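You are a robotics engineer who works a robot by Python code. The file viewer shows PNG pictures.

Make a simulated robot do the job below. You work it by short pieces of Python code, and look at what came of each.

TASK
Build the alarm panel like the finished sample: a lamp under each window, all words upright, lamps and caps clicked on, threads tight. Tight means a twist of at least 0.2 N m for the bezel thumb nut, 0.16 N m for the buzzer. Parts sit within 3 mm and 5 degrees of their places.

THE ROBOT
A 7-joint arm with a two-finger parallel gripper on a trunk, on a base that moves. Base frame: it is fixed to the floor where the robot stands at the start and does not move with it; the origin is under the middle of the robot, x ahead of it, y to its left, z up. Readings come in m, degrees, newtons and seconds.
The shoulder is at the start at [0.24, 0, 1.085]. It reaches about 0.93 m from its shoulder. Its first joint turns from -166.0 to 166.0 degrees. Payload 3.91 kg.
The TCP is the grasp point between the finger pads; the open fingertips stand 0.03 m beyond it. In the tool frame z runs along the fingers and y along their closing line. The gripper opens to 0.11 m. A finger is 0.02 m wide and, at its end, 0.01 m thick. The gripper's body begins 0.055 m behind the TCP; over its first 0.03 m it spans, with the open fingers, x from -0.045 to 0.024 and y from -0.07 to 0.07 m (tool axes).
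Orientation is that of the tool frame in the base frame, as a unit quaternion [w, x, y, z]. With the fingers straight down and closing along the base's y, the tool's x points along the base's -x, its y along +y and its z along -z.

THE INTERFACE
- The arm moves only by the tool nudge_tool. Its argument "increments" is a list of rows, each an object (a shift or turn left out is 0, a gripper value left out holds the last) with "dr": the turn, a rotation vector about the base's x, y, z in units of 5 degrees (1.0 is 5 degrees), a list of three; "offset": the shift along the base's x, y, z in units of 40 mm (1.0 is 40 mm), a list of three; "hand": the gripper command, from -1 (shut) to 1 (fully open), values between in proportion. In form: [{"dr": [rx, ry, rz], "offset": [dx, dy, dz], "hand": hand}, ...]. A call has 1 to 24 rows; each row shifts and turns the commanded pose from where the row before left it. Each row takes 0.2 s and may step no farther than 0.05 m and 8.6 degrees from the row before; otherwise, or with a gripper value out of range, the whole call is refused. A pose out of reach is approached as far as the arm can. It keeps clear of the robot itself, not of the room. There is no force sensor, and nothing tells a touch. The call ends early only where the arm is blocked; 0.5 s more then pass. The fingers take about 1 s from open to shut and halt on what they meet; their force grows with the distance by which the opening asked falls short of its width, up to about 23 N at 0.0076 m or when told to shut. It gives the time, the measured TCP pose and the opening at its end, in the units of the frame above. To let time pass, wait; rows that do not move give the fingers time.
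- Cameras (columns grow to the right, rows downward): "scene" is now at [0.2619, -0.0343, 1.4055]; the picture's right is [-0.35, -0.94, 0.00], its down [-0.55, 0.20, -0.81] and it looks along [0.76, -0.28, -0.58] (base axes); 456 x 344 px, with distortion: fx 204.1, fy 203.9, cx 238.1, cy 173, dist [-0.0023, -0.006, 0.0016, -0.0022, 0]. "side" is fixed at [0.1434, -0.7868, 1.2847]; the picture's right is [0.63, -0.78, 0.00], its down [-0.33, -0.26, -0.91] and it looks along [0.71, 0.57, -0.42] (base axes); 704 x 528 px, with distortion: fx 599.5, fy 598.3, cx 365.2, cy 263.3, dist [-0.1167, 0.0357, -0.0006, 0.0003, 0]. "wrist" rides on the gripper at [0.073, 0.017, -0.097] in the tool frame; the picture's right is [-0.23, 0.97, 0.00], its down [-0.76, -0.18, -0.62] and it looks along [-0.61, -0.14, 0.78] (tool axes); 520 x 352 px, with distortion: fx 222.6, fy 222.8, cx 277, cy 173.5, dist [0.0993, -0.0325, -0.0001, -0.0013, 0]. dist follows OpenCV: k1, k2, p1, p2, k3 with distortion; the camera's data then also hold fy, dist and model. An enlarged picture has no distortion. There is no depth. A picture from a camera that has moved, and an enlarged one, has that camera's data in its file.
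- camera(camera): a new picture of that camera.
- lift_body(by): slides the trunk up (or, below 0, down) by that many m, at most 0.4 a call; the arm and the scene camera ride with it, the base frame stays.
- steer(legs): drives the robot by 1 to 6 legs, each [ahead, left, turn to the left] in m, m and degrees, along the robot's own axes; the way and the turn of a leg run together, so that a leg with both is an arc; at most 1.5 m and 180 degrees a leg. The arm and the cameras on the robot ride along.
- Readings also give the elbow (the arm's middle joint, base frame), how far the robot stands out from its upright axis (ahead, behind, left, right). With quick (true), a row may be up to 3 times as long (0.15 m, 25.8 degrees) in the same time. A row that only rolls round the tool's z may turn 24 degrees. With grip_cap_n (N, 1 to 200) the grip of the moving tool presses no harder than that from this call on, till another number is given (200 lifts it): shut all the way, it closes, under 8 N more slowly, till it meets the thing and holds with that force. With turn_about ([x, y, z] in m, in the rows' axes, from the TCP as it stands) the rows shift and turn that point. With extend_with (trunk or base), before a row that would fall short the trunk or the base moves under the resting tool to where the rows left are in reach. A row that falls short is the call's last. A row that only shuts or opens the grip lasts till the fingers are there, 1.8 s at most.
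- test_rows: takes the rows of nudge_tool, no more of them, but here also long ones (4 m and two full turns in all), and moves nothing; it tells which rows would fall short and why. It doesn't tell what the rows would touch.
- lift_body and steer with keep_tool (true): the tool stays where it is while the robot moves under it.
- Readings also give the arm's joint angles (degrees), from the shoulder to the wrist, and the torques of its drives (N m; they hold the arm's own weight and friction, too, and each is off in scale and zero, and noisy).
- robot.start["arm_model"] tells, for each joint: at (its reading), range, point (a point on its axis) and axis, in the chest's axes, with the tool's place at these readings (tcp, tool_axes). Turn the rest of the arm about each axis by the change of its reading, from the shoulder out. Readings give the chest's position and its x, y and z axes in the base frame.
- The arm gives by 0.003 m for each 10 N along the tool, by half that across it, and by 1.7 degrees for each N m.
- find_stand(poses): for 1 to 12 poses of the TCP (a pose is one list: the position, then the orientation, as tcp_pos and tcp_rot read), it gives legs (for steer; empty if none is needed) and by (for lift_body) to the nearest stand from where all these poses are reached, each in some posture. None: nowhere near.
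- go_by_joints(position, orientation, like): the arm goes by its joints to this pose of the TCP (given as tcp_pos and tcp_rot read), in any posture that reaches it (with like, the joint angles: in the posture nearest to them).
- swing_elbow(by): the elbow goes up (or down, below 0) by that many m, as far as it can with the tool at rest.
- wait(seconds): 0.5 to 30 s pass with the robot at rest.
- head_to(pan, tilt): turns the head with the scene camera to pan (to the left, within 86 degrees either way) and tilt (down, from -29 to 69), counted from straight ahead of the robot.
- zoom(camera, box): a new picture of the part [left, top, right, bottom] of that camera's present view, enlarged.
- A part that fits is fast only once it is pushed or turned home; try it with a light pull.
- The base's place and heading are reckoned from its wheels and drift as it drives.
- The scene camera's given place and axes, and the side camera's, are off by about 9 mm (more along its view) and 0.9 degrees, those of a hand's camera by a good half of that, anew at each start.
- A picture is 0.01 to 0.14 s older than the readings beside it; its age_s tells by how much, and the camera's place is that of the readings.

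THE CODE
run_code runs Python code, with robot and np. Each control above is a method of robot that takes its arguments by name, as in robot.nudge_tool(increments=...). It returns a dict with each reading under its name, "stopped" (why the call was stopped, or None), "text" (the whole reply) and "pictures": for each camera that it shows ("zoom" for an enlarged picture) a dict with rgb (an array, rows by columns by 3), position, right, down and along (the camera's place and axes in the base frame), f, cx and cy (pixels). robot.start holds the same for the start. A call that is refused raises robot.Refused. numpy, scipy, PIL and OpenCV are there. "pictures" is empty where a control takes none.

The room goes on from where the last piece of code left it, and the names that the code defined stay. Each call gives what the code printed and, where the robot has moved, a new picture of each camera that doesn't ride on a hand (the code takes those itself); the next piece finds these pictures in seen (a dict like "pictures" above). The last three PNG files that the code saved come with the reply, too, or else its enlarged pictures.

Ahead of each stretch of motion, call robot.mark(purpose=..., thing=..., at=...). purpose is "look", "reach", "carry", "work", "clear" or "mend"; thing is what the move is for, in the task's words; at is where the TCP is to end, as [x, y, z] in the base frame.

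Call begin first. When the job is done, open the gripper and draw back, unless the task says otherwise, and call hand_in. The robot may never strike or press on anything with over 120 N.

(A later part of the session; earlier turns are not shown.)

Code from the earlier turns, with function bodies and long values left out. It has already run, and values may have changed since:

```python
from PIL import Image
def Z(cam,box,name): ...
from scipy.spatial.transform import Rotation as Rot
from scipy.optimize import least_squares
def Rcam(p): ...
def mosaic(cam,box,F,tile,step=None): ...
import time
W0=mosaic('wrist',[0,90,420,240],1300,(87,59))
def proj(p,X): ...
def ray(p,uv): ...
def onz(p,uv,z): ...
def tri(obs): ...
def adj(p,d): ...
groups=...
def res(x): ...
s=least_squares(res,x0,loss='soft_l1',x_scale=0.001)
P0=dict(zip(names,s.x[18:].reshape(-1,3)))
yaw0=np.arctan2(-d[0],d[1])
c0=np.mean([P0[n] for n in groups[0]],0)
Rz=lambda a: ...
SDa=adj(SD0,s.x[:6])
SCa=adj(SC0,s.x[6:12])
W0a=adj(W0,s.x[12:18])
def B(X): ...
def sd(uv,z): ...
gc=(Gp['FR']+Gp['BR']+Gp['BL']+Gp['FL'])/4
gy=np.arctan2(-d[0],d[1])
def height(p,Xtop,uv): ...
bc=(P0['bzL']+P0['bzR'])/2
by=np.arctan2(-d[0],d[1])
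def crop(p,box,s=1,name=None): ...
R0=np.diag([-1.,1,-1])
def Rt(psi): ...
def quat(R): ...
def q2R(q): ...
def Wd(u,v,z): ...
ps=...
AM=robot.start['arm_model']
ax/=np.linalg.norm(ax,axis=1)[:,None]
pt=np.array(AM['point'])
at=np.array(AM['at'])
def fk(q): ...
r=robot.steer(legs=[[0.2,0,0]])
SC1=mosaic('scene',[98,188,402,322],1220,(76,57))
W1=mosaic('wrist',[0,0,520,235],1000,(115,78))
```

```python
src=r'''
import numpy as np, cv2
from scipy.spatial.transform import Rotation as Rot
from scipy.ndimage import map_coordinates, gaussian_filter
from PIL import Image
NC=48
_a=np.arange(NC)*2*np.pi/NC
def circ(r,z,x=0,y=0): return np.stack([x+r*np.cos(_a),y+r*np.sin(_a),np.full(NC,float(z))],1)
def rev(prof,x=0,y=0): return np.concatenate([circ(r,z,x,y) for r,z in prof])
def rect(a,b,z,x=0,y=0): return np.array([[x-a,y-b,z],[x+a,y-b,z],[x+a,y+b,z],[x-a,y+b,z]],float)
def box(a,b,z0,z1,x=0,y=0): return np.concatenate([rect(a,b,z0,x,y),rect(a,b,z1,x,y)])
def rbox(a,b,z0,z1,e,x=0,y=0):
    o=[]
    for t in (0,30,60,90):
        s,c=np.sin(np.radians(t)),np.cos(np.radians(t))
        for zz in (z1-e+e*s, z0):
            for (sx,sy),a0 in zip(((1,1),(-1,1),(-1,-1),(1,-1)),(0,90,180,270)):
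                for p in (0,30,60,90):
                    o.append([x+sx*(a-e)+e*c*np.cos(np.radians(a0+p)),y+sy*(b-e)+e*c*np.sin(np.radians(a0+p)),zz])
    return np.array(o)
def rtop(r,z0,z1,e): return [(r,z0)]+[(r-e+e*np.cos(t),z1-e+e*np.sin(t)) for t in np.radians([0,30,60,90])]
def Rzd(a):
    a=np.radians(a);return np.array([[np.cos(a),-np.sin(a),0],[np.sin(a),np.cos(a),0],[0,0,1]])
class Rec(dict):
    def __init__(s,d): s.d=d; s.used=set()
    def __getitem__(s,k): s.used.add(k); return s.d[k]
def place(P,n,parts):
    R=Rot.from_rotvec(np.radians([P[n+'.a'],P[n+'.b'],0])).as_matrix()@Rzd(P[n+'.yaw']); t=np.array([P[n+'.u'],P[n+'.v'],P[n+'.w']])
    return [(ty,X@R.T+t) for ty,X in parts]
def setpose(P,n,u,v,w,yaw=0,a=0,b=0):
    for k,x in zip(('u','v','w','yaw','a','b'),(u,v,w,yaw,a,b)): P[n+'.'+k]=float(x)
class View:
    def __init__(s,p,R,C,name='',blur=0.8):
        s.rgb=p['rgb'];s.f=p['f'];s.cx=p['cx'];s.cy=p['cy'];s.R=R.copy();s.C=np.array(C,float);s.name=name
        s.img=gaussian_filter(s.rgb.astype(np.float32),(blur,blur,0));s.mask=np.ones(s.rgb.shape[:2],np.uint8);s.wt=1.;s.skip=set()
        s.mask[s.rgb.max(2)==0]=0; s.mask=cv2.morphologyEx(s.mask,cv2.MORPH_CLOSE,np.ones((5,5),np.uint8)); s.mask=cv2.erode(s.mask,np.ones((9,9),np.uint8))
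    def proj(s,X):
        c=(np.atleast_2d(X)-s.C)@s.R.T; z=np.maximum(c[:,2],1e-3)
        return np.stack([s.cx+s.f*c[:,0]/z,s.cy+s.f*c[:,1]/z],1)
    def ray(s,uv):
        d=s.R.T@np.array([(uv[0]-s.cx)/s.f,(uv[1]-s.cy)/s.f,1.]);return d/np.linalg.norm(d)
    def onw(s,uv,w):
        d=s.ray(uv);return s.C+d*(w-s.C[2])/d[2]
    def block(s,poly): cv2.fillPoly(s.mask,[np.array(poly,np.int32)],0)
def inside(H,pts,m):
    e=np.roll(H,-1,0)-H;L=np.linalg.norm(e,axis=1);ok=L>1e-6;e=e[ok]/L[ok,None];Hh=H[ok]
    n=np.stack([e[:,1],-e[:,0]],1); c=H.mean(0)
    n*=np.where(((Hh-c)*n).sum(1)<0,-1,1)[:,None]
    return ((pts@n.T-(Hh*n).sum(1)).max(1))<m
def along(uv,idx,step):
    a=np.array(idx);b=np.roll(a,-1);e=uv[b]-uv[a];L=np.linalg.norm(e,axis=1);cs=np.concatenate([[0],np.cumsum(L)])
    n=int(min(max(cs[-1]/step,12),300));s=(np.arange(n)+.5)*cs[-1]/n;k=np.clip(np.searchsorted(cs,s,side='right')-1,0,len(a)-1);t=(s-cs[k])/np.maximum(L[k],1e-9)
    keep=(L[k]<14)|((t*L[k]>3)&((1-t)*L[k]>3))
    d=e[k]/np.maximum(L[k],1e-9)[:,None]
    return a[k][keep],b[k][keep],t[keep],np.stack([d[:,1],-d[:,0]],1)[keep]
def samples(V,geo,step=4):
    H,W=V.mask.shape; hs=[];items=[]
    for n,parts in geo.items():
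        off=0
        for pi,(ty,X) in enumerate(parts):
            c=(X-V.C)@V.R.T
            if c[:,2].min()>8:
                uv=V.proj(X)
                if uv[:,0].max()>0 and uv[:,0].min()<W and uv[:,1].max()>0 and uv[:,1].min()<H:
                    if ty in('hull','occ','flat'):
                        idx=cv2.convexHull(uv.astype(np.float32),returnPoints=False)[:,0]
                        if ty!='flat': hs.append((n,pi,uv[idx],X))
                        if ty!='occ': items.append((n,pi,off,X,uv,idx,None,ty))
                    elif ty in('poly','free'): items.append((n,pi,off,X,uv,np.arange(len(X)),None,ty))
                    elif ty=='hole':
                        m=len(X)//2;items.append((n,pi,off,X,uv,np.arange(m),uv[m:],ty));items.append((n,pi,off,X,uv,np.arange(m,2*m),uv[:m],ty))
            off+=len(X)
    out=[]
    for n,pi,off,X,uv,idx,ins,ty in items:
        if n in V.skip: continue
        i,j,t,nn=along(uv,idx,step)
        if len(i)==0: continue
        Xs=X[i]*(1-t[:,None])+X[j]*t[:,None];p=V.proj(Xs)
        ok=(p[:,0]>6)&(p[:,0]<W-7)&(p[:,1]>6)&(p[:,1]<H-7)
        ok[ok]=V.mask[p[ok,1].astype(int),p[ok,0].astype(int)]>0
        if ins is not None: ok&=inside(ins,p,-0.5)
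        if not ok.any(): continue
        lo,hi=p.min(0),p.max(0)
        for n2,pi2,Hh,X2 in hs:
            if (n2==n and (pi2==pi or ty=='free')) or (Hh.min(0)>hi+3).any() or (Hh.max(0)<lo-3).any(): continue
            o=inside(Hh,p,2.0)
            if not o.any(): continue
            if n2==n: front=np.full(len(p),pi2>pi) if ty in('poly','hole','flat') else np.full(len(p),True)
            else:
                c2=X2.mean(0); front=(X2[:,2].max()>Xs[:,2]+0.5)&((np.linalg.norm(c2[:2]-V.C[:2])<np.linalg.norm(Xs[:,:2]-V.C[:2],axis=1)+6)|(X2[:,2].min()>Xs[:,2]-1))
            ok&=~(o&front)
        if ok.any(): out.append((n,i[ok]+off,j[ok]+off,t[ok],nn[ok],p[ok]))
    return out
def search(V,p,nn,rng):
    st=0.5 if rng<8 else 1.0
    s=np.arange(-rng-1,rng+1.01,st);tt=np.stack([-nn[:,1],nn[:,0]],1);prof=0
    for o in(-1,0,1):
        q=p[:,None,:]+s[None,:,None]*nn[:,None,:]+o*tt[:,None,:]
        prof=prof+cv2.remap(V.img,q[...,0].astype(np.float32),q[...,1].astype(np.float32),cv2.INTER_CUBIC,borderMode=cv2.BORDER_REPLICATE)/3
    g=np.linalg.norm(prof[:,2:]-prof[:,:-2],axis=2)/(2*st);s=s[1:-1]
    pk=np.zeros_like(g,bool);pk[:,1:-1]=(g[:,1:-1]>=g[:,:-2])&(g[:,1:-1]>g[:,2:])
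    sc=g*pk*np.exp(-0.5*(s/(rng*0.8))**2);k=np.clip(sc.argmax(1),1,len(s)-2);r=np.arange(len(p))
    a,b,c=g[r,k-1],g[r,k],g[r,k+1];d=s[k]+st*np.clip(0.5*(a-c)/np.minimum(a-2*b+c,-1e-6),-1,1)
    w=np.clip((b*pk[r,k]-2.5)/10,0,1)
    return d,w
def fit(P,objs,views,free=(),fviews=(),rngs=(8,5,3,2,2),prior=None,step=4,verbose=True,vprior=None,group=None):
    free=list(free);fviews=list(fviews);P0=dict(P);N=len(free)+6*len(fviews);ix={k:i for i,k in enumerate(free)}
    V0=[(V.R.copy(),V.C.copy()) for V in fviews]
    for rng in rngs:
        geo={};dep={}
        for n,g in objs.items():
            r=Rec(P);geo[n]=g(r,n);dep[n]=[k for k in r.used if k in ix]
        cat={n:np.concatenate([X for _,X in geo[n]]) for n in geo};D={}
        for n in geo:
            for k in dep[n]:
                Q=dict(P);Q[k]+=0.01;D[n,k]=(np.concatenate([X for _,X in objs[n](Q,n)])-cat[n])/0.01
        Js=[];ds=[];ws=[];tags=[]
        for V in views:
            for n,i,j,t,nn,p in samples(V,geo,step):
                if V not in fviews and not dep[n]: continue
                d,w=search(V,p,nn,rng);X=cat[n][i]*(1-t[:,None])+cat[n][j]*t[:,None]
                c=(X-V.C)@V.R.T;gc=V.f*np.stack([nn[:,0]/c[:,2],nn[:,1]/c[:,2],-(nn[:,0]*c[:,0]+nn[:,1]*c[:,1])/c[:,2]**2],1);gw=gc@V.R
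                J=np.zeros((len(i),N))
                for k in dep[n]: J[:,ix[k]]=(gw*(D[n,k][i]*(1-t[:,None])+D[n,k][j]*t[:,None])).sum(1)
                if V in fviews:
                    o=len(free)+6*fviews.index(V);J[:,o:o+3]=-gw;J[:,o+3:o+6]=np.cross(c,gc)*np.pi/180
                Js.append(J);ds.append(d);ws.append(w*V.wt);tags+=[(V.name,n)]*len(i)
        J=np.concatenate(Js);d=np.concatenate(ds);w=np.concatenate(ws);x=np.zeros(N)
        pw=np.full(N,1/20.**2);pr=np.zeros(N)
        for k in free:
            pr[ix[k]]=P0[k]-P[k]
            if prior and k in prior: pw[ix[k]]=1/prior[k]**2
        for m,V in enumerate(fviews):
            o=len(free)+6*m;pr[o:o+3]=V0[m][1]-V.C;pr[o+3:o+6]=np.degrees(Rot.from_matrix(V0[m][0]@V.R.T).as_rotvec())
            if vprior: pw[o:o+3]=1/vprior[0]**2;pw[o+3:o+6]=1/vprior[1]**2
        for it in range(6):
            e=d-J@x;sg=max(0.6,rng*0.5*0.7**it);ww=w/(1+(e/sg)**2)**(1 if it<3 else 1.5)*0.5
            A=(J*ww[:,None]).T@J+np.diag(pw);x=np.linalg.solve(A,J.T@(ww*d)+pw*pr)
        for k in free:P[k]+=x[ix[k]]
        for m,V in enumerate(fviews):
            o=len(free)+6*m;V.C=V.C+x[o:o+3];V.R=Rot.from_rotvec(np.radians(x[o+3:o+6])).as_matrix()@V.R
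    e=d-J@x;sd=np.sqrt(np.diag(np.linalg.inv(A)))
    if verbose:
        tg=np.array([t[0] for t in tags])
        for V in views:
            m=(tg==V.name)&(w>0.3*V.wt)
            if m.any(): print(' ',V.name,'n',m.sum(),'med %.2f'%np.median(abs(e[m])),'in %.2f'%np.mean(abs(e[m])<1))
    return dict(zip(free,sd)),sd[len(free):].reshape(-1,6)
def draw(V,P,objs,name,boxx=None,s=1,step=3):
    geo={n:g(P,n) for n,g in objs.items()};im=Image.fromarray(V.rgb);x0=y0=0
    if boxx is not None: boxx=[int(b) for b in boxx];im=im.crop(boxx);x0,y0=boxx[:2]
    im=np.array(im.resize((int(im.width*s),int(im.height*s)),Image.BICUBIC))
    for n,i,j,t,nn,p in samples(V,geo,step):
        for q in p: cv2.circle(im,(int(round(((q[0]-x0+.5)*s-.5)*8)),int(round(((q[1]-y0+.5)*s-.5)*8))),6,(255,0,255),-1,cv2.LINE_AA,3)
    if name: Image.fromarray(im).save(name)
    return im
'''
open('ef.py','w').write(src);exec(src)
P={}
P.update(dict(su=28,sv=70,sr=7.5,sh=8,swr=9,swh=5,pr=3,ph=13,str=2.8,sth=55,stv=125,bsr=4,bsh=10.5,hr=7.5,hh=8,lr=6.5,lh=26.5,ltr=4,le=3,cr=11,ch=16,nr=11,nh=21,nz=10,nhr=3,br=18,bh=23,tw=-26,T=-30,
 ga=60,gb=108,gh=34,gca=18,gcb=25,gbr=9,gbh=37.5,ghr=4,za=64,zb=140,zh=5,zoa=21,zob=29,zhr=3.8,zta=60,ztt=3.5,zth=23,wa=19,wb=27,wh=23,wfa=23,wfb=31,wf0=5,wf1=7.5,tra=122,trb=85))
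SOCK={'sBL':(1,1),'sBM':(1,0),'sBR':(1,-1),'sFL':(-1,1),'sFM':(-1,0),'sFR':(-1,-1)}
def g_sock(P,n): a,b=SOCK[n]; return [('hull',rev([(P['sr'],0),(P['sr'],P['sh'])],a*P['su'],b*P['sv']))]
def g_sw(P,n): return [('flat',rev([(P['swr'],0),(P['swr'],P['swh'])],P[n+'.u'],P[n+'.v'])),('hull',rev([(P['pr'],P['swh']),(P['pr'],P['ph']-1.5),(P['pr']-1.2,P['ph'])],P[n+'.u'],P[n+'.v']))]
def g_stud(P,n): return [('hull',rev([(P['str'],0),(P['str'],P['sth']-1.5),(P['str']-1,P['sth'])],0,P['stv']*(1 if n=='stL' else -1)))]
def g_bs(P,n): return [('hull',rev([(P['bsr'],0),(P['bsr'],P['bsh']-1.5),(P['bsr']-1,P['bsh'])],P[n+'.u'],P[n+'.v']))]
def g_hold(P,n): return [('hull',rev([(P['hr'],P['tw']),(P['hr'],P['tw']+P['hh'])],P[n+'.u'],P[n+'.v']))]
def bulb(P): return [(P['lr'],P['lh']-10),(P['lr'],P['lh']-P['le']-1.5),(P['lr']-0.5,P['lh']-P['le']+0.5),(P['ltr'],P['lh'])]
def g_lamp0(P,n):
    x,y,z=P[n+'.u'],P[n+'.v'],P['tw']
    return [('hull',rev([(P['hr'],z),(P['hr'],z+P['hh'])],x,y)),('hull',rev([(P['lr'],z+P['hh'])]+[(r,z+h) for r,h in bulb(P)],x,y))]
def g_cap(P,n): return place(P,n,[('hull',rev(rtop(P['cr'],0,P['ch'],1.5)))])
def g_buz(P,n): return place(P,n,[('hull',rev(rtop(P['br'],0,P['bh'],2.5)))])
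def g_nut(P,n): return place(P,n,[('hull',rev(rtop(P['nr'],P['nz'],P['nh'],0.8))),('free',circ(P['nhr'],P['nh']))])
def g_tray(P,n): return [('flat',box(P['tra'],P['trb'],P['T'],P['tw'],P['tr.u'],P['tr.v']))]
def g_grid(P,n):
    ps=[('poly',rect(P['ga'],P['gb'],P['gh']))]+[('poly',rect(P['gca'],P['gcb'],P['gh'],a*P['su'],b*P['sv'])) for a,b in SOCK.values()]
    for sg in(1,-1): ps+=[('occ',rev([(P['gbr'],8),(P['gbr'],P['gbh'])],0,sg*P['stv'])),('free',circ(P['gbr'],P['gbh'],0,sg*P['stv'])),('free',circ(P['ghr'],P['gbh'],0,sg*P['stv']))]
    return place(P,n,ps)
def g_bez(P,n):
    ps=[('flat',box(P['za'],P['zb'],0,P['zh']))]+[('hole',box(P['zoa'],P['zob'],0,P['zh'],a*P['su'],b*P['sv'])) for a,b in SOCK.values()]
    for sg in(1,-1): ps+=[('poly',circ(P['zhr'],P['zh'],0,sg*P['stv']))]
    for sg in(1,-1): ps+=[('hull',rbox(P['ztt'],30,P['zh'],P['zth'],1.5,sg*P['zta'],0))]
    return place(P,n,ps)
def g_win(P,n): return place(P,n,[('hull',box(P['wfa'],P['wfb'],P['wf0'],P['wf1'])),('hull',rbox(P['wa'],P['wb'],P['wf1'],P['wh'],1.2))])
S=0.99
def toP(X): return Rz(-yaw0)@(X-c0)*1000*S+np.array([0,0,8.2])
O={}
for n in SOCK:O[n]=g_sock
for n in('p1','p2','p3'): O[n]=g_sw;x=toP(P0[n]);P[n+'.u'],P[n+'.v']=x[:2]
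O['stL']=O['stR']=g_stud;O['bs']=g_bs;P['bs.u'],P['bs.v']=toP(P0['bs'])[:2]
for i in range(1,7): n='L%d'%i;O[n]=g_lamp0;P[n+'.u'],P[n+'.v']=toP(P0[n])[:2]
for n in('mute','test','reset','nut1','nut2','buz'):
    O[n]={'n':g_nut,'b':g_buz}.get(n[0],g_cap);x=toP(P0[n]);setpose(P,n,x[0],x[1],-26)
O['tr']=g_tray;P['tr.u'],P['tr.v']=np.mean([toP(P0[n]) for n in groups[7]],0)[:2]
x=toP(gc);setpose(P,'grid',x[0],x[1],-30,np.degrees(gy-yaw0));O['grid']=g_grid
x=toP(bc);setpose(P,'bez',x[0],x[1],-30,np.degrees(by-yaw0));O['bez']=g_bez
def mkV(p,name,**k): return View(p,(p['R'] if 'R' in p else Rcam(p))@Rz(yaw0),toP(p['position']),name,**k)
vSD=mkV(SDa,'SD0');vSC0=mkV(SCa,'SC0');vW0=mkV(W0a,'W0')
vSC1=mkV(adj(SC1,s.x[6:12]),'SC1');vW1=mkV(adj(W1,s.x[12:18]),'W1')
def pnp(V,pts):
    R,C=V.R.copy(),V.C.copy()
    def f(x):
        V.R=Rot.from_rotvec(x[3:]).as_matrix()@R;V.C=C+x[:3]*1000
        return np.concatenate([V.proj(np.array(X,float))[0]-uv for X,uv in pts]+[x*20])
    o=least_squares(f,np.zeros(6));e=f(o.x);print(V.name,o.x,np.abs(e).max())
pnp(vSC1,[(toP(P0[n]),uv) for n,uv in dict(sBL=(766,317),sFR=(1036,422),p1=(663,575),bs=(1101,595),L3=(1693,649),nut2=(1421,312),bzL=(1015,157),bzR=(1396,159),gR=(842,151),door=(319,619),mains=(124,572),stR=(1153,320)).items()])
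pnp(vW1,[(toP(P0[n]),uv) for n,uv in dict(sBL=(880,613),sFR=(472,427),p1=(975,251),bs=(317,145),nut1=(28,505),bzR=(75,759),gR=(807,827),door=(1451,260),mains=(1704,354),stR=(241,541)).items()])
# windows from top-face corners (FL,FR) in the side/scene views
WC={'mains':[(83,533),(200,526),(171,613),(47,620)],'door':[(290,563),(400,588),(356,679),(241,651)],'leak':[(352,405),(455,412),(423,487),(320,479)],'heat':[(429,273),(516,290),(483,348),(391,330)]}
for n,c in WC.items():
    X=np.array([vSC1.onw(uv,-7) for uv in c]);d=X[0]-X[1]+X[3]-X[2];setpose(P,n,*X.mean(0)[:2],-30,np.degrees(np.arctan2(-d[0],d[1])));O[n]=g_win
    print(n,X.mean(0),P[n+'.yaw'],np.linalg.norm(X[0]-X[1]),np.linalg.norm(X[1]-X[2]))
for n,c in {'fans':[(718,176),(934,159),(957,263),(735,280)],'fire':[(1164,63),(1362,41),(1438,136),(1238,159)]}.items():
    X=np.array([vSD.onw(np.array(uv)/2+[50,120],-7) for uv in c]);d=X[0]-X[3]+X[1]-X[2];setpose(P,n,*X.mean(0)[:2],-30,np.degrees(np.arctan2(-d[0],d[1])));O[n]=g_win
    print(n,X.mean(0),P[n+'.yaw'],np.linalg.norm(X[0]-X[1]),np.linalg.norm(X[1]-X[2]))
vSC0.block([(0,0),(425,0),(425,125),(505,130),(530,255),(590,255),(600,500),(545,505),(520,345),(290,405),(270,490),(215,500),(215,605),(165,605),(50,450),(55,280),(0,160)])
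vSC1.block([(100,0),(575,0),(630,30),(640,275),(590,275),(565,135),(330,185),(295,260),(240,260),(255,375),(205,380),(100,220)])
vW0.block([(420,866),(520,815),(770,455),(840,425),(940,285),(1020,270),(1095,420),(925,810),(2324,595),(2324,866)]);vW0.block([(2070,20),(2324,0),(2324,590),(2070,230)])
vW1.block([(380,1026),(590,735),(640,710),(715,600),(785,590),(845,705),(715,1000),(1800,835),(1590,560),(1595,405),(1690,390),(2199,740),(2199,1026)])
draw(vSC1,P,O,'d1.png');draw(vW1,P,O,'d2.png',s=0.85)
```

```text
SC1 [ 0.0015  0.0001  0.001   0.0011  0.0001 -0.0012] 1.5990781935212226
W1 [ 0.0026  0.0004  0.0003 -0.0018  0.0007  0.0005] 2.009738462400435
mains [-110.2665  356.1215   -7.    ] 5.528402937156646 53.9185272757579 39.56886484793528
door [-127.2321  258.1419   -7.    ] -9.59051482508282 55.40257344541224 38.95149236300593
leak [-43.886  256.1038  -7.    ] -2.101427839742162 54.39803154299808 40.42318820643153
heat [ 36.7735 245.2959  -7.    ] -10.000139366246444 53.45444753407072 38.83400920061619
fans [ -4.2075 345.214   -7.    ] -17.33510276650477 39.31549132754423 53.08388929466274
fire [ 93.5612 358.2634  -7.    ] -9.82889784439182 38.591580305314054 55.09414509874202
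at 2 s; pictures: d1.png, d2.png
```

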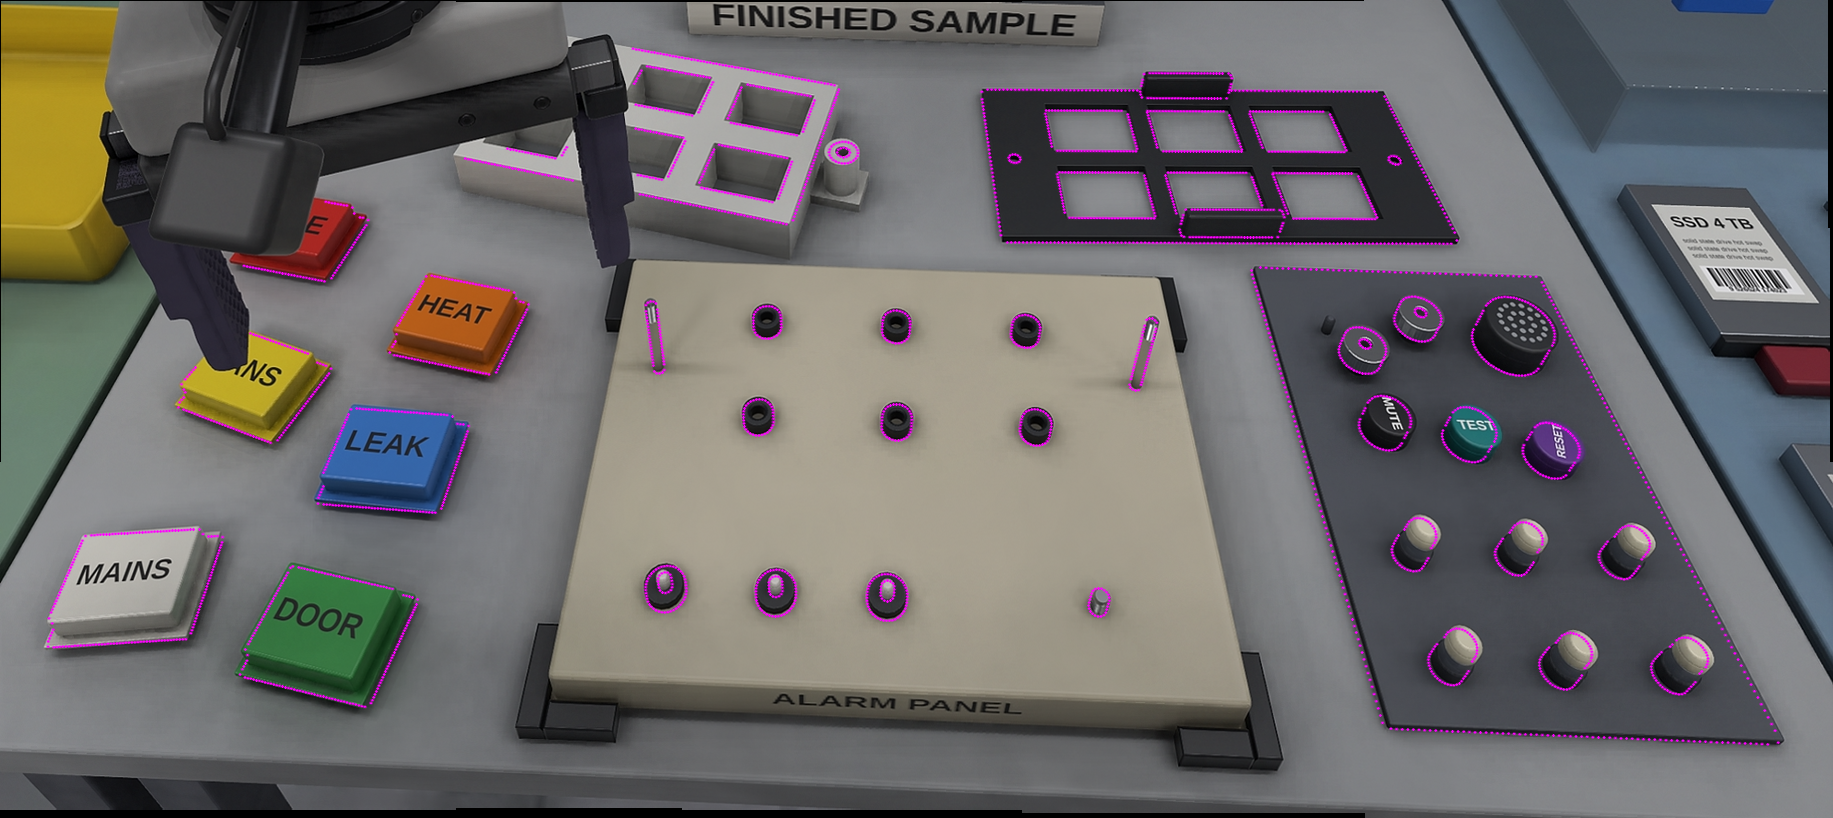

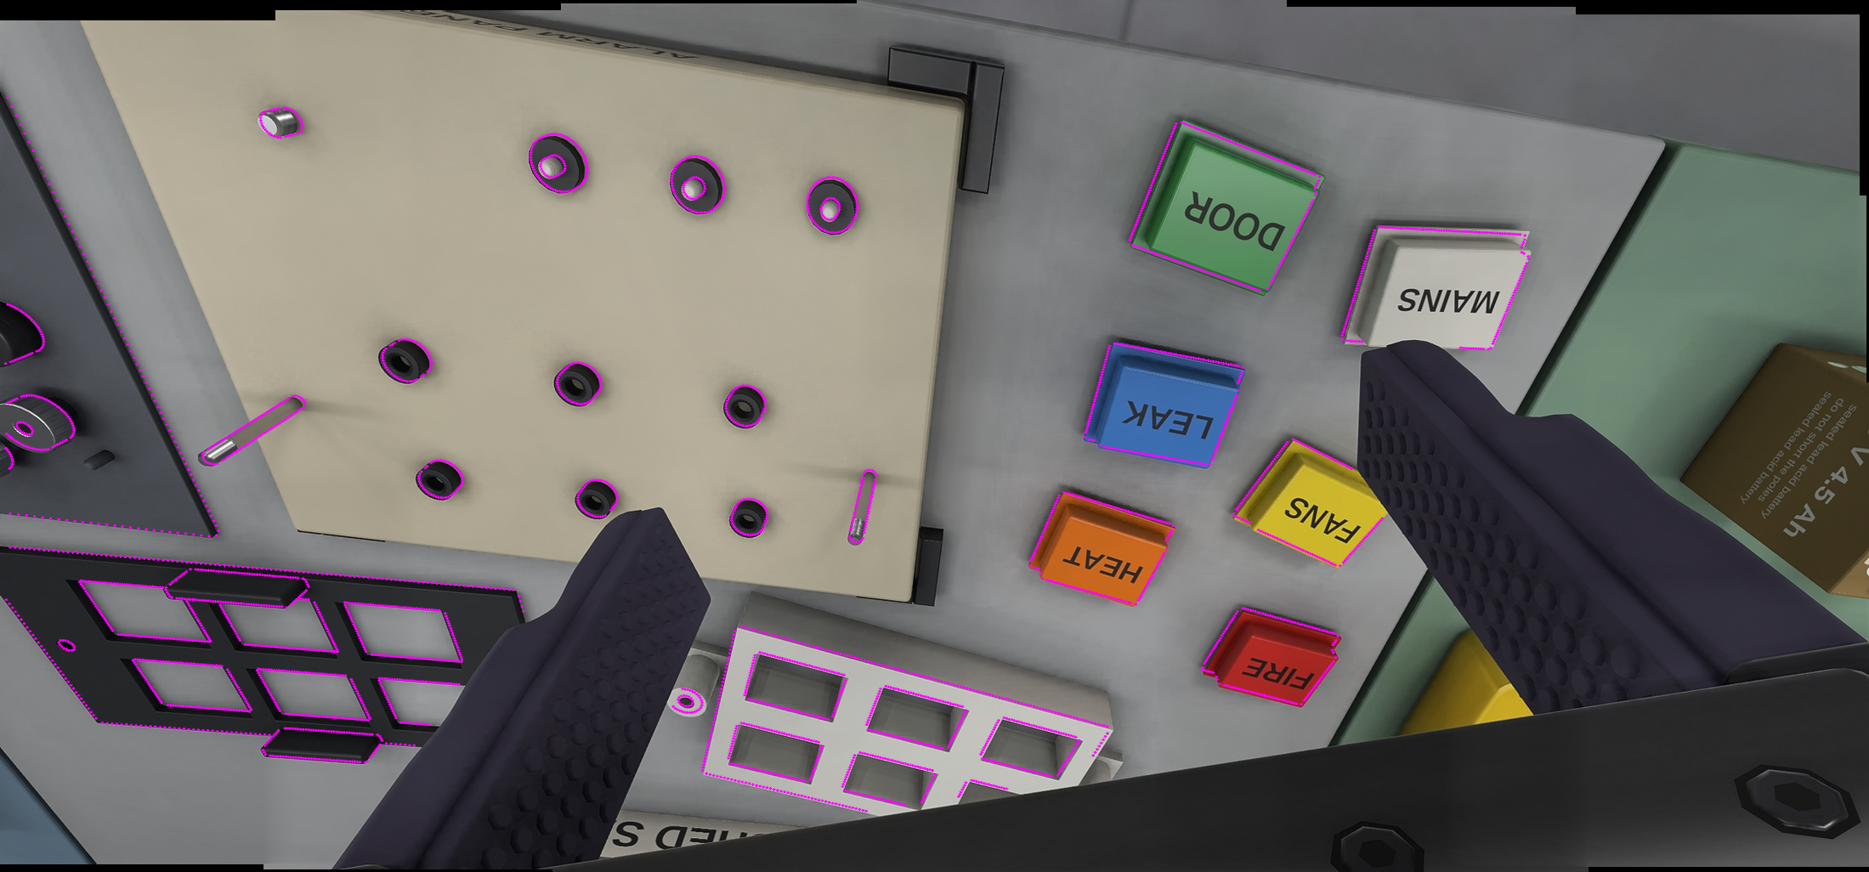

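```python
ON={}
def place(P,n,parts):
    R=Rot.from_rotvec(np.radians([P[n+'.a'],P[n+'.b'],0])).as_matrix()@Rzd(P[n+'.yaw']); t=np.array([P[n+'.u'],P[n+'.v'],P[ON.get(n,n+'.w')]])
    return [(ty,X@R.T+t) for ty,X in parts]
WINS=['fire','mains','leak','door','heat','fans']
for n in WINS+['grid','bez']:ON[n]='T'
for n in('mute','test','reset','nut1','nut2','buz'):ON[n]='tw'
dims='su sr sh swr swh pr ph str sth stv bsr bsh hr hh lr lh ltr le cr ch nr nh nz nhr br bh tw T ga gb gh gca gcb gbr gbh ghr za zb zh zoa zob zhr zta ztt zth wa wb wh wfa wfb wf0 wf1 tra trb'.split()
poss=[k for k in P if k.endswith('.u') or k.endswith('.v')]+[n+'.yaw' for n in WINS+['grid','bez']]
VS=[vSD,vSC0,vW0,vSC1,vW1]
t0=time.time()
fit(P,O,VS,poss,VS,rngs=(8,6))
sdv,_=fit(P,O,VS,dims+poss,VS,rngs=(8,6,4,3,2,2),prior={k:2 for k in dims})
print(time.time()-t0)
print(' '.join('%s=%.2f(%.2f)'%(k,P[k],sdv[k]) for k in dims+poss))
draw(vSD,P,O,'d1.png',(50,100,1550,1000),1.2);draw(vSD,P,O,'d2.png',(750,520,2560,1780),1)
```

```text
SD0 n 4672 med 0.56 in 0.62
  SC0 n 1912 med 0.21 in 0.86
  W0 n 1815 med 0.49 in 0.64
  SC1 n 2818 med 0.27 in 0.77
  W1 n 2828 med 0.31 in 0.71
  SD0 n 4759 med 0.12 in 0.97
  SC0 n 1902 med 0.10 in 0.97
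  W0 n 1839 med 0.11 in 0.98
  SC1 n 2834 med 0.12 in 0.95
  W1 n 2802 med 0.08 in 0.95
10.151424407958984
su=27.99(0.02) sr=7.91(0.03) sh=7.92(0.07) swr=8.88(0.03) swh=4.95(0.10) pr=2.93(0.04) ph=12.92(0.13) str=2.86(0.02) sth=55.26(0.14) stv=125.00(0.05) bsr=3.90(0.06) bsh=9.93(0.17) hr=7.94(0.02) hh=8.20(0.21) lr=6.99(0.03) lh=26.10(0.28) ltr=4.44(0.31) le=2.86(0.28) cr=12.34(0.03) ch=15.12(0.06) nr=12.45(0.05) nh=20.02(0.08) nz=9.35(0.08) nhr=3.19(0.07) br=18.81(0.04) bh=22.35(0.09) tw=-25.10(0.07) T=-29.94(0.08) ga=59.93(0.05) gb=107.96(0.08) gh=33.68(0.08) gca=18.04(0.04) gcb=25.03(0.05) gbr=11.01(0.09) gbh=36.84(0.10) ghr=4.04(0.12) za=63.85(0.06) zb=139.86(0.07) zh=5.72(0.07) zoa=21.50(0.05) zob=28.50(0.05) zhr=3.73(0.08) zta=59.92(0.05) ztt=3.48(0.06) zth=23.98(0.07) wa=19.76(0.05) wb=26.81(0.08) wh=22.84(0.13) wfa=23.72(0.04) wfb=30.76(0.07) wf0=5.95(0.12) wf1=8.75(0.18) tra=121.80(0.07) trb=84.61(0.05) p1.u=-111.97(0.08) p1.v=105.01(0.07) p2.u=-111.97(0.07) p2.v=55.00(0.06) p3.u=-111.97(0.07) p3.v=4.98(0.06) bs.u=-111.99(0.08) bs.v=-90.05(0.11) L1.u=-119.97(0.08) L1.v=-250.00(0.11) L2.u=-119.96(0.09) L2.v=-300.02(0.12) L3.u=-119.96(0.09) L3.v=-350.05(0.13) L4.u=-69.98(0.08) L4.v=-250.02(0.11) L5.u=-69.97(0.08) L5.v=-300.02(0.12) L6.u=-69.97(0.09) L6.v=-350.04(0.13) mute.u=-4.91(0.08) mute.v=-258.28(0.11) test.u=-10.03(0.08) test.v=-299.99(0.12) reset.u=-17.05(0.09) reset.v=-338.93(0.13) nut1.u=33.46(0.09) nut1.v=-255.71(0.11) nut2.u=54.96(0.10) nut2.v=-293.02(0.12) buz.u=49.17(0.10) buz.v=-345.55(0.13) tr.u=-23.38(0.08) tr.v=-299.99(0.11) grid.u=175.86(0.10) grid.v=155.46(0.08) bez.u=183.18(0.10) bez.v=-204.10(0.09) mains.u=-110.72(0.10) mains.v=354.36(0.17) door.u=-126.82(0.09) door.v=258.26(0.13) leak.u=-44.01(0.09) leak.v=255.34(0.13) heat.u=35.60(0.11) heat.v=244.57(0.14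) fans.u=-4.44(0.11) fans.v=344.67(0.19) fire.u=92.93(0.14) fire.v=357.57(0.20) fire.yaw=-9.23(0.24) mains.yaw=6.68(0.13) leak.yaw=-3.61(0.14) door.yaw=-10.07(0.11) heat.yaw=-11.63(0.19) fans.yaw=-17.22(0.18) grid.yaw=-11.89(0.03) bez.yaw=2.09(0.02)
at 2 s; pictures: d1.png, d2.png
```

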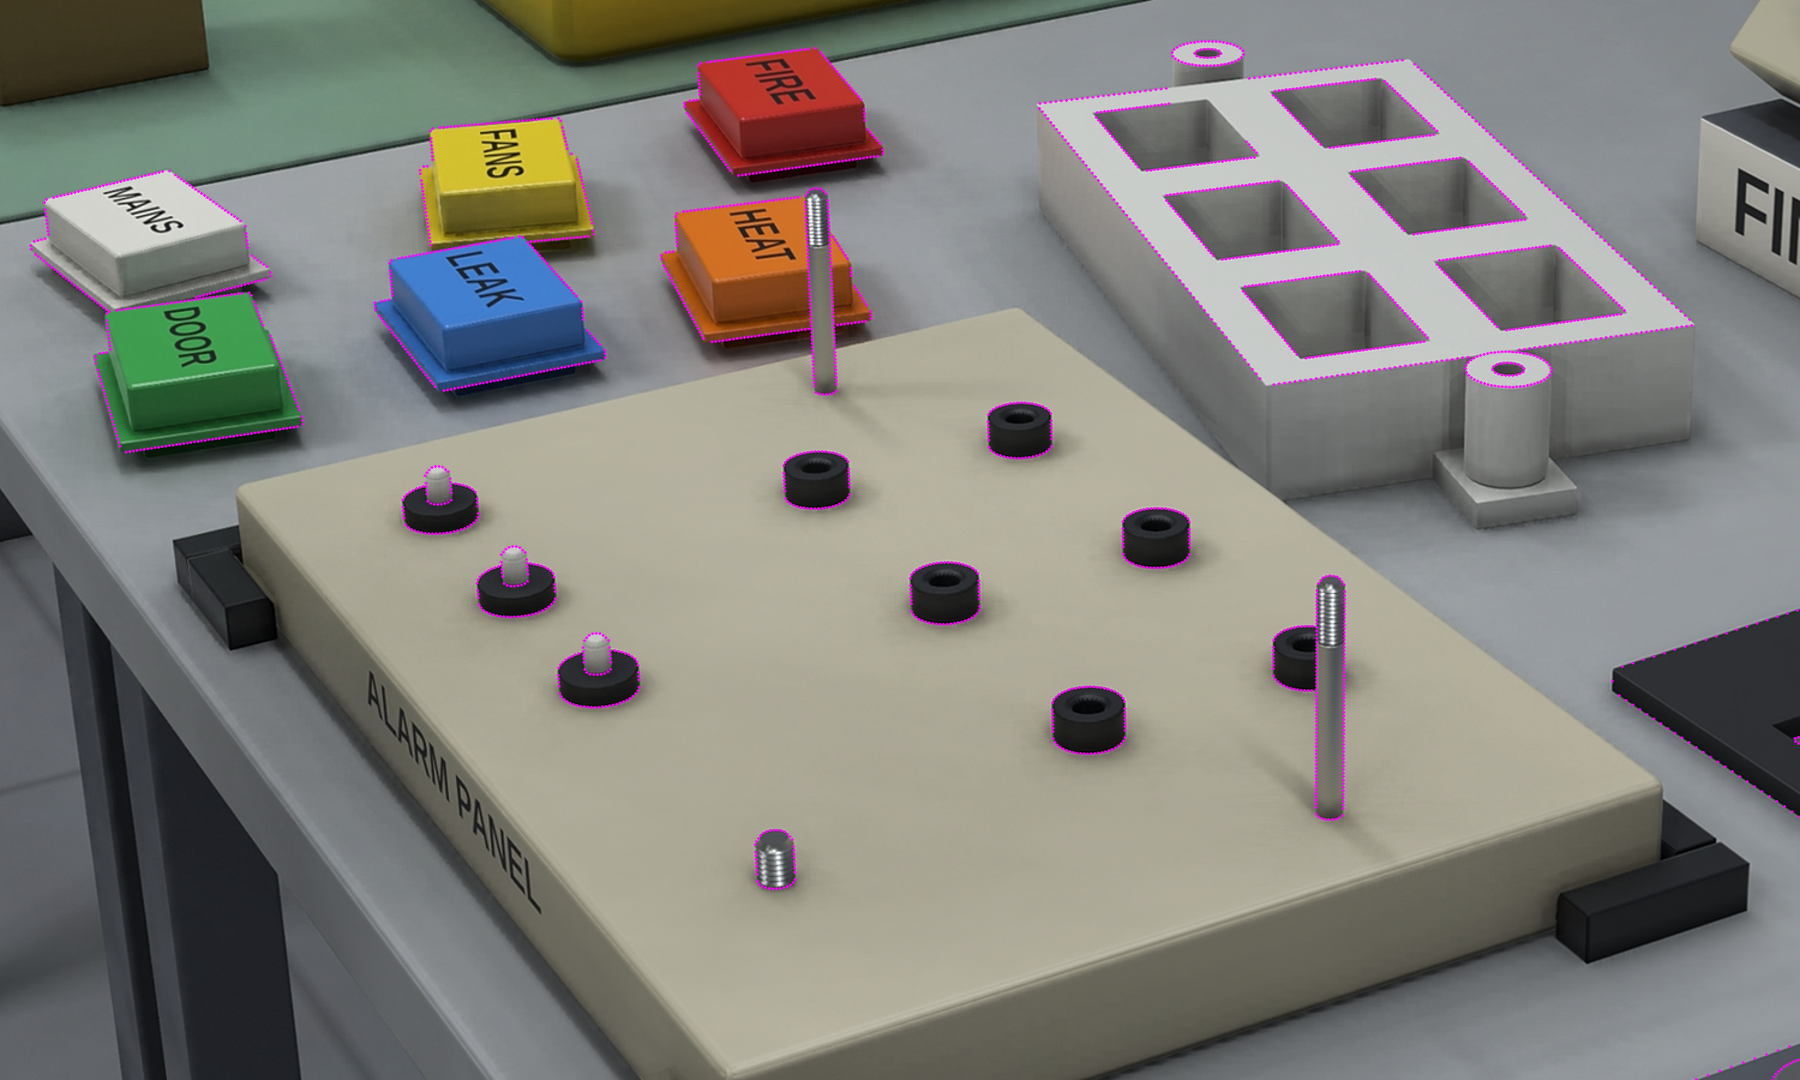

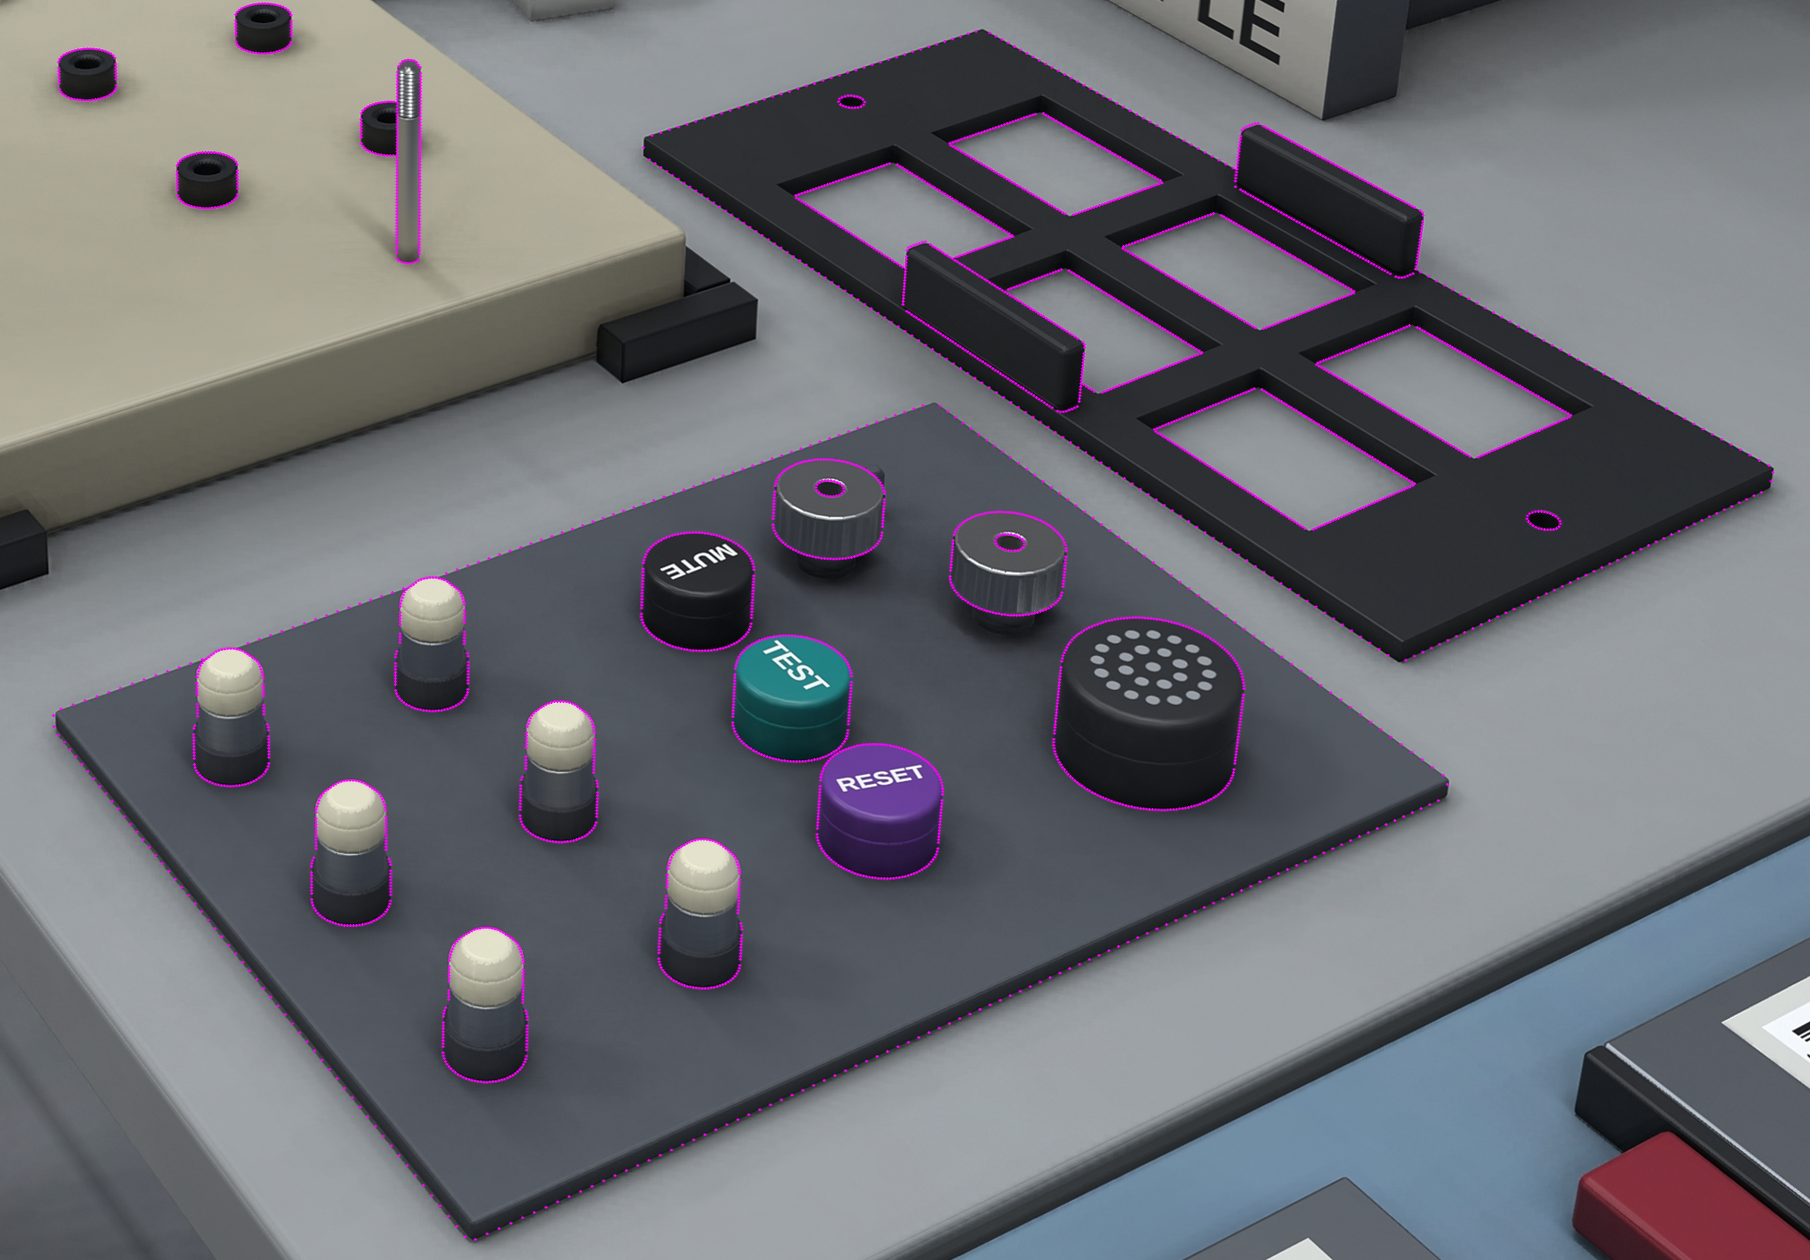

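```python
SDg=mosaic('side',[170,70,286,157],3500,(116,87))
print(SDg['rgb'].shape)
crop(SDg,(0,0,SDg['rgb'].shape[1],SDg['rgb'].shape[0]),2,'c1.png')
crop(SC1,(80,0,680,400),2.5,'c2.png')
for V in VS: print(V.name,V.C,V.R[2])
```

```text
(532, 714, 3)
SD0 [-403.0804 -781.7491  450.4814] [ 0.4529  0.7906 -0.4122]
SC0 [-563.0627  -47.98    569.5921] [ 0.8089  0.0235 -0.5875]
W0 [-379.4969   81.2806  352.3158] [ 0.6184  0.0867 -0.7811]
SC1 [-376.2677   24.6861  569.5028] [ 0.8092  0.0201 -0.5872]
W1 [-192.3719  153.1686  352.3547] [ 0.6194  0.0844 -0.7805]
at 2 s; pictures: c1.png, c2.png
```

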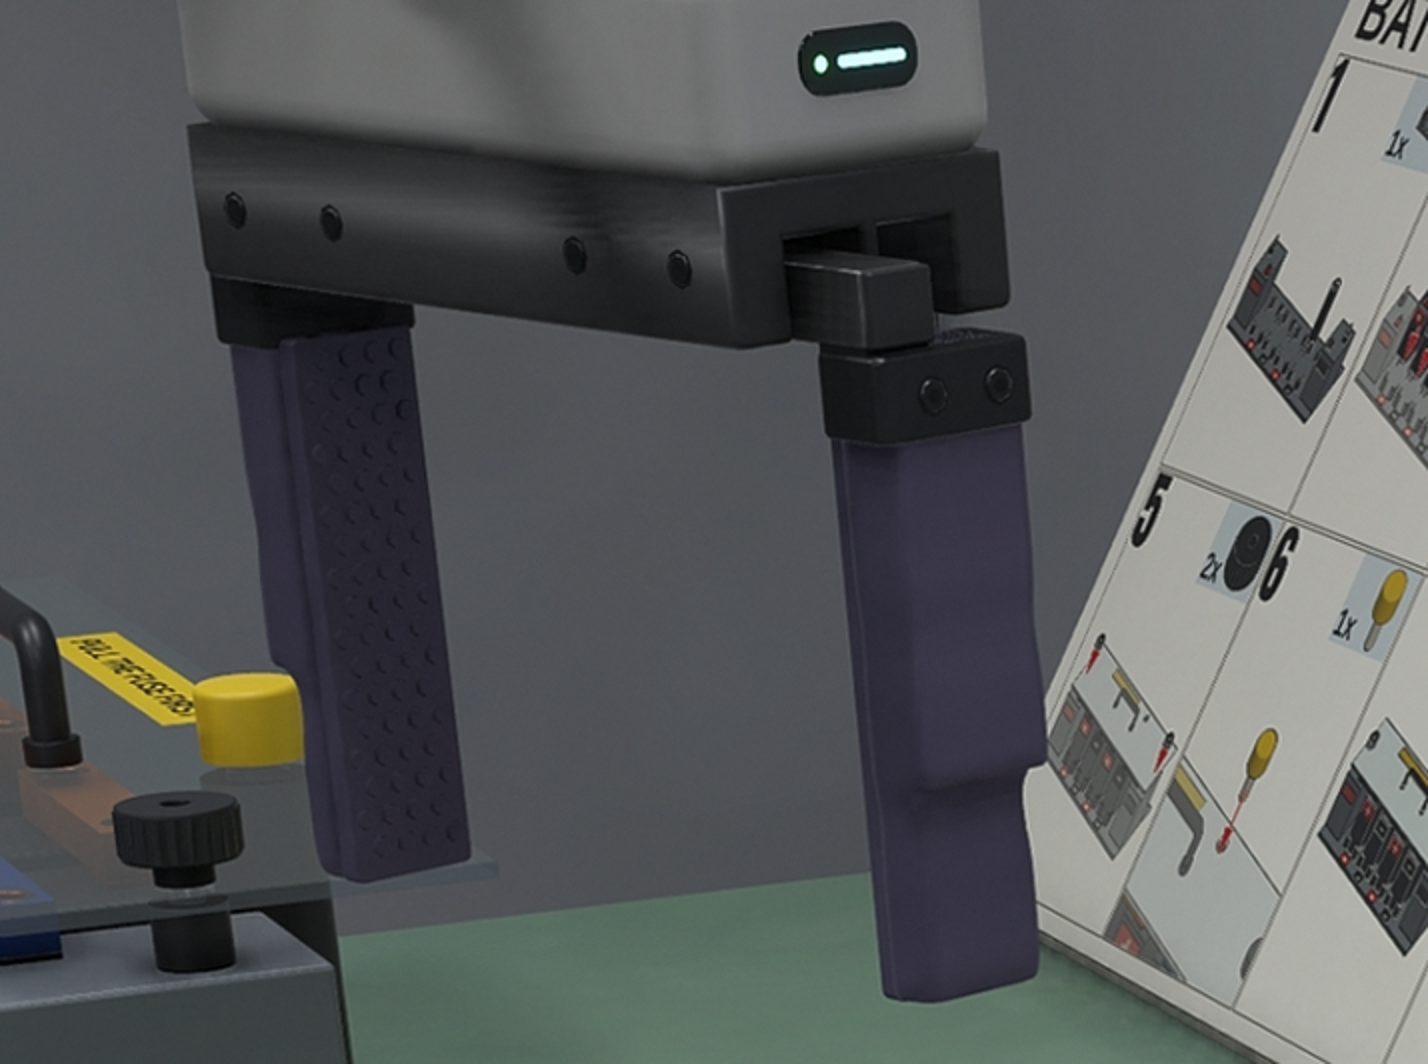

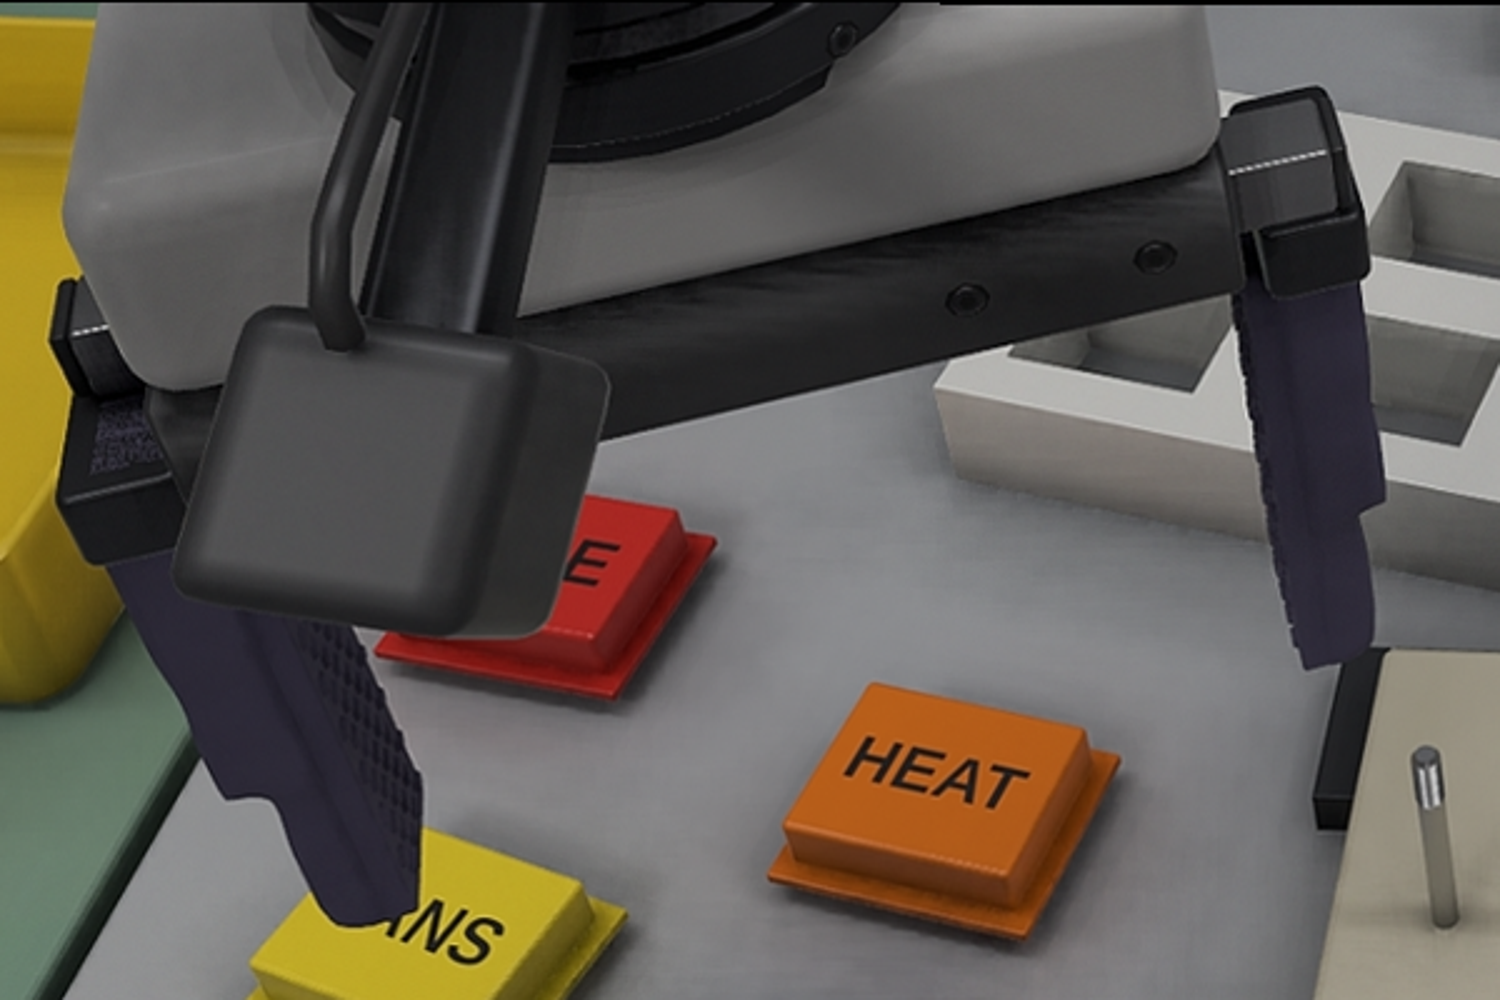

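```python
def triV(obs):
    A=np.zeros((3,3));b=np.zeros(3)
    for V,uv in obs:
        d=V.ray(uv);M=np.eye(3)-np.outer(d,d);A+=M;b+=M@V.C
    X=np.linalg.solve(A,b)
    return X,np.array([np.linalg.norm(np.cross(V.ray(uv),X-V.C)) for V,uv in obs])
vSDg=View(SDg,vSD.R,vSD.C,'SDg')
a=lambda x,y:((x+.5)/2-.5,(y+.5)/2-.5); b=lambda x,y:(80+(x+.5)/2.5-.5,(y+.5)/2.5-.5)
wz=robot.zoom(camera='wrist',box=[55,225,195,315])['pictures']['zoom'];Image.fromarray(wz['rgb']).resize((1040,704)).save('c1.png')
vWz=View(wz,vW1.R,vW1.C)
T={'Ln':[(vW1,(1603,413)),(vSDg,a(362,882)),(vSC1,b(417,910))],
'Lf':[(vW1,(1598,553)),(vSDg,a(470,860))],
'Rn':[(vW1,(777,598)),(vSDg,a(884,996)),(vSC1,b(1307,668))],
's1':[(vW1,(2114,937)),(vSDg,a(235,209))],
's2':[(vW1,(1621,1003)),(vSDg,a(331,222))],
's3':[(vSC1,b(967,298)),(vSDg,a(574,255))],
's4':[(vSC1,b(1155,257)),(vSDg,a(679,269))]}
TX={}
Rc=Rcam(W1); Rtool=q2R(W1['quat'])
CAM_R=Rc@Rtool; CAM_C=Rtool.T@(W1['position']-W1['tcp'])*1000; print(CAM_R,CAM_C)
Rc=Rcam(W0); Rtool=q2R(W0['quat']);print(Rc@Rtool,Rtool.T@(W0['position']-W0['tcp'])*1000)
Rtp=vW1.R.T@CAM_R; tp=vW1.C-Rtp@CAM_C;print('tool in panel (nominal)',tp,Rtp)
for n,o in T.items():
    X,e=triV(o);TX[n]=X;print(n,X,e,Rtp.T@(X-tp))
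```

```text
[[-0.2295  0.9733 -0.0007]
 [-0.7608 -0.1799 -0.6235]
 [-0.607  -0.1426  0.7818]] [ 71.8373  18.5564 -94.8   ]
[[-0.2255  0.9742  0.0017]
 [-0.7621 -0.1754 -0.6233]
 [-0.6069 -0.1418  0.782 ]] [ 72.4     16.4918 -95.8672]
tool in panel (nominal) [-118.4507  161.5845  257.7144] [[-0.9311 -0.3649  0.0028]
 [-0.3649  0.931  -0.0055]
 [-0.0006 -0.0061 -1.    ]]
Ln [-155.4538  213.5238  228.7804] [0.3451 0.2708 0.0825] [15.5174 62.0364 28.5446]
Lf [-137.4434  221.0469  228.4563] [0.1193 0.1193] [-3.996  62.4711 28.878 ]
Rn [-114.3317  109.3068  229.0208] [0.1131 0.2052 0.2092] [ 15.2582 -49.9993  28.9915]
s1 [-164.6372  199.4496  322.9462] [0.1663 0.1663] [ 29.1454  51.7062 -65.568 ]
s2 [-156.9903  180.1105  322.9015] [0.1459 0.1459] [ 29.0824  30.9109 -65.3958]
s3 [-138.4556  132.9909  323.0396] [0.1207 0.1207] [ 29.019  -19.7229 -65.2233]
s4 [-130.9254  113.6788  322.9544] [0.0015 0.0015] [ 29.0549 -40.4502 -65.011 ]
at 2 s; pictures: c1.png
```

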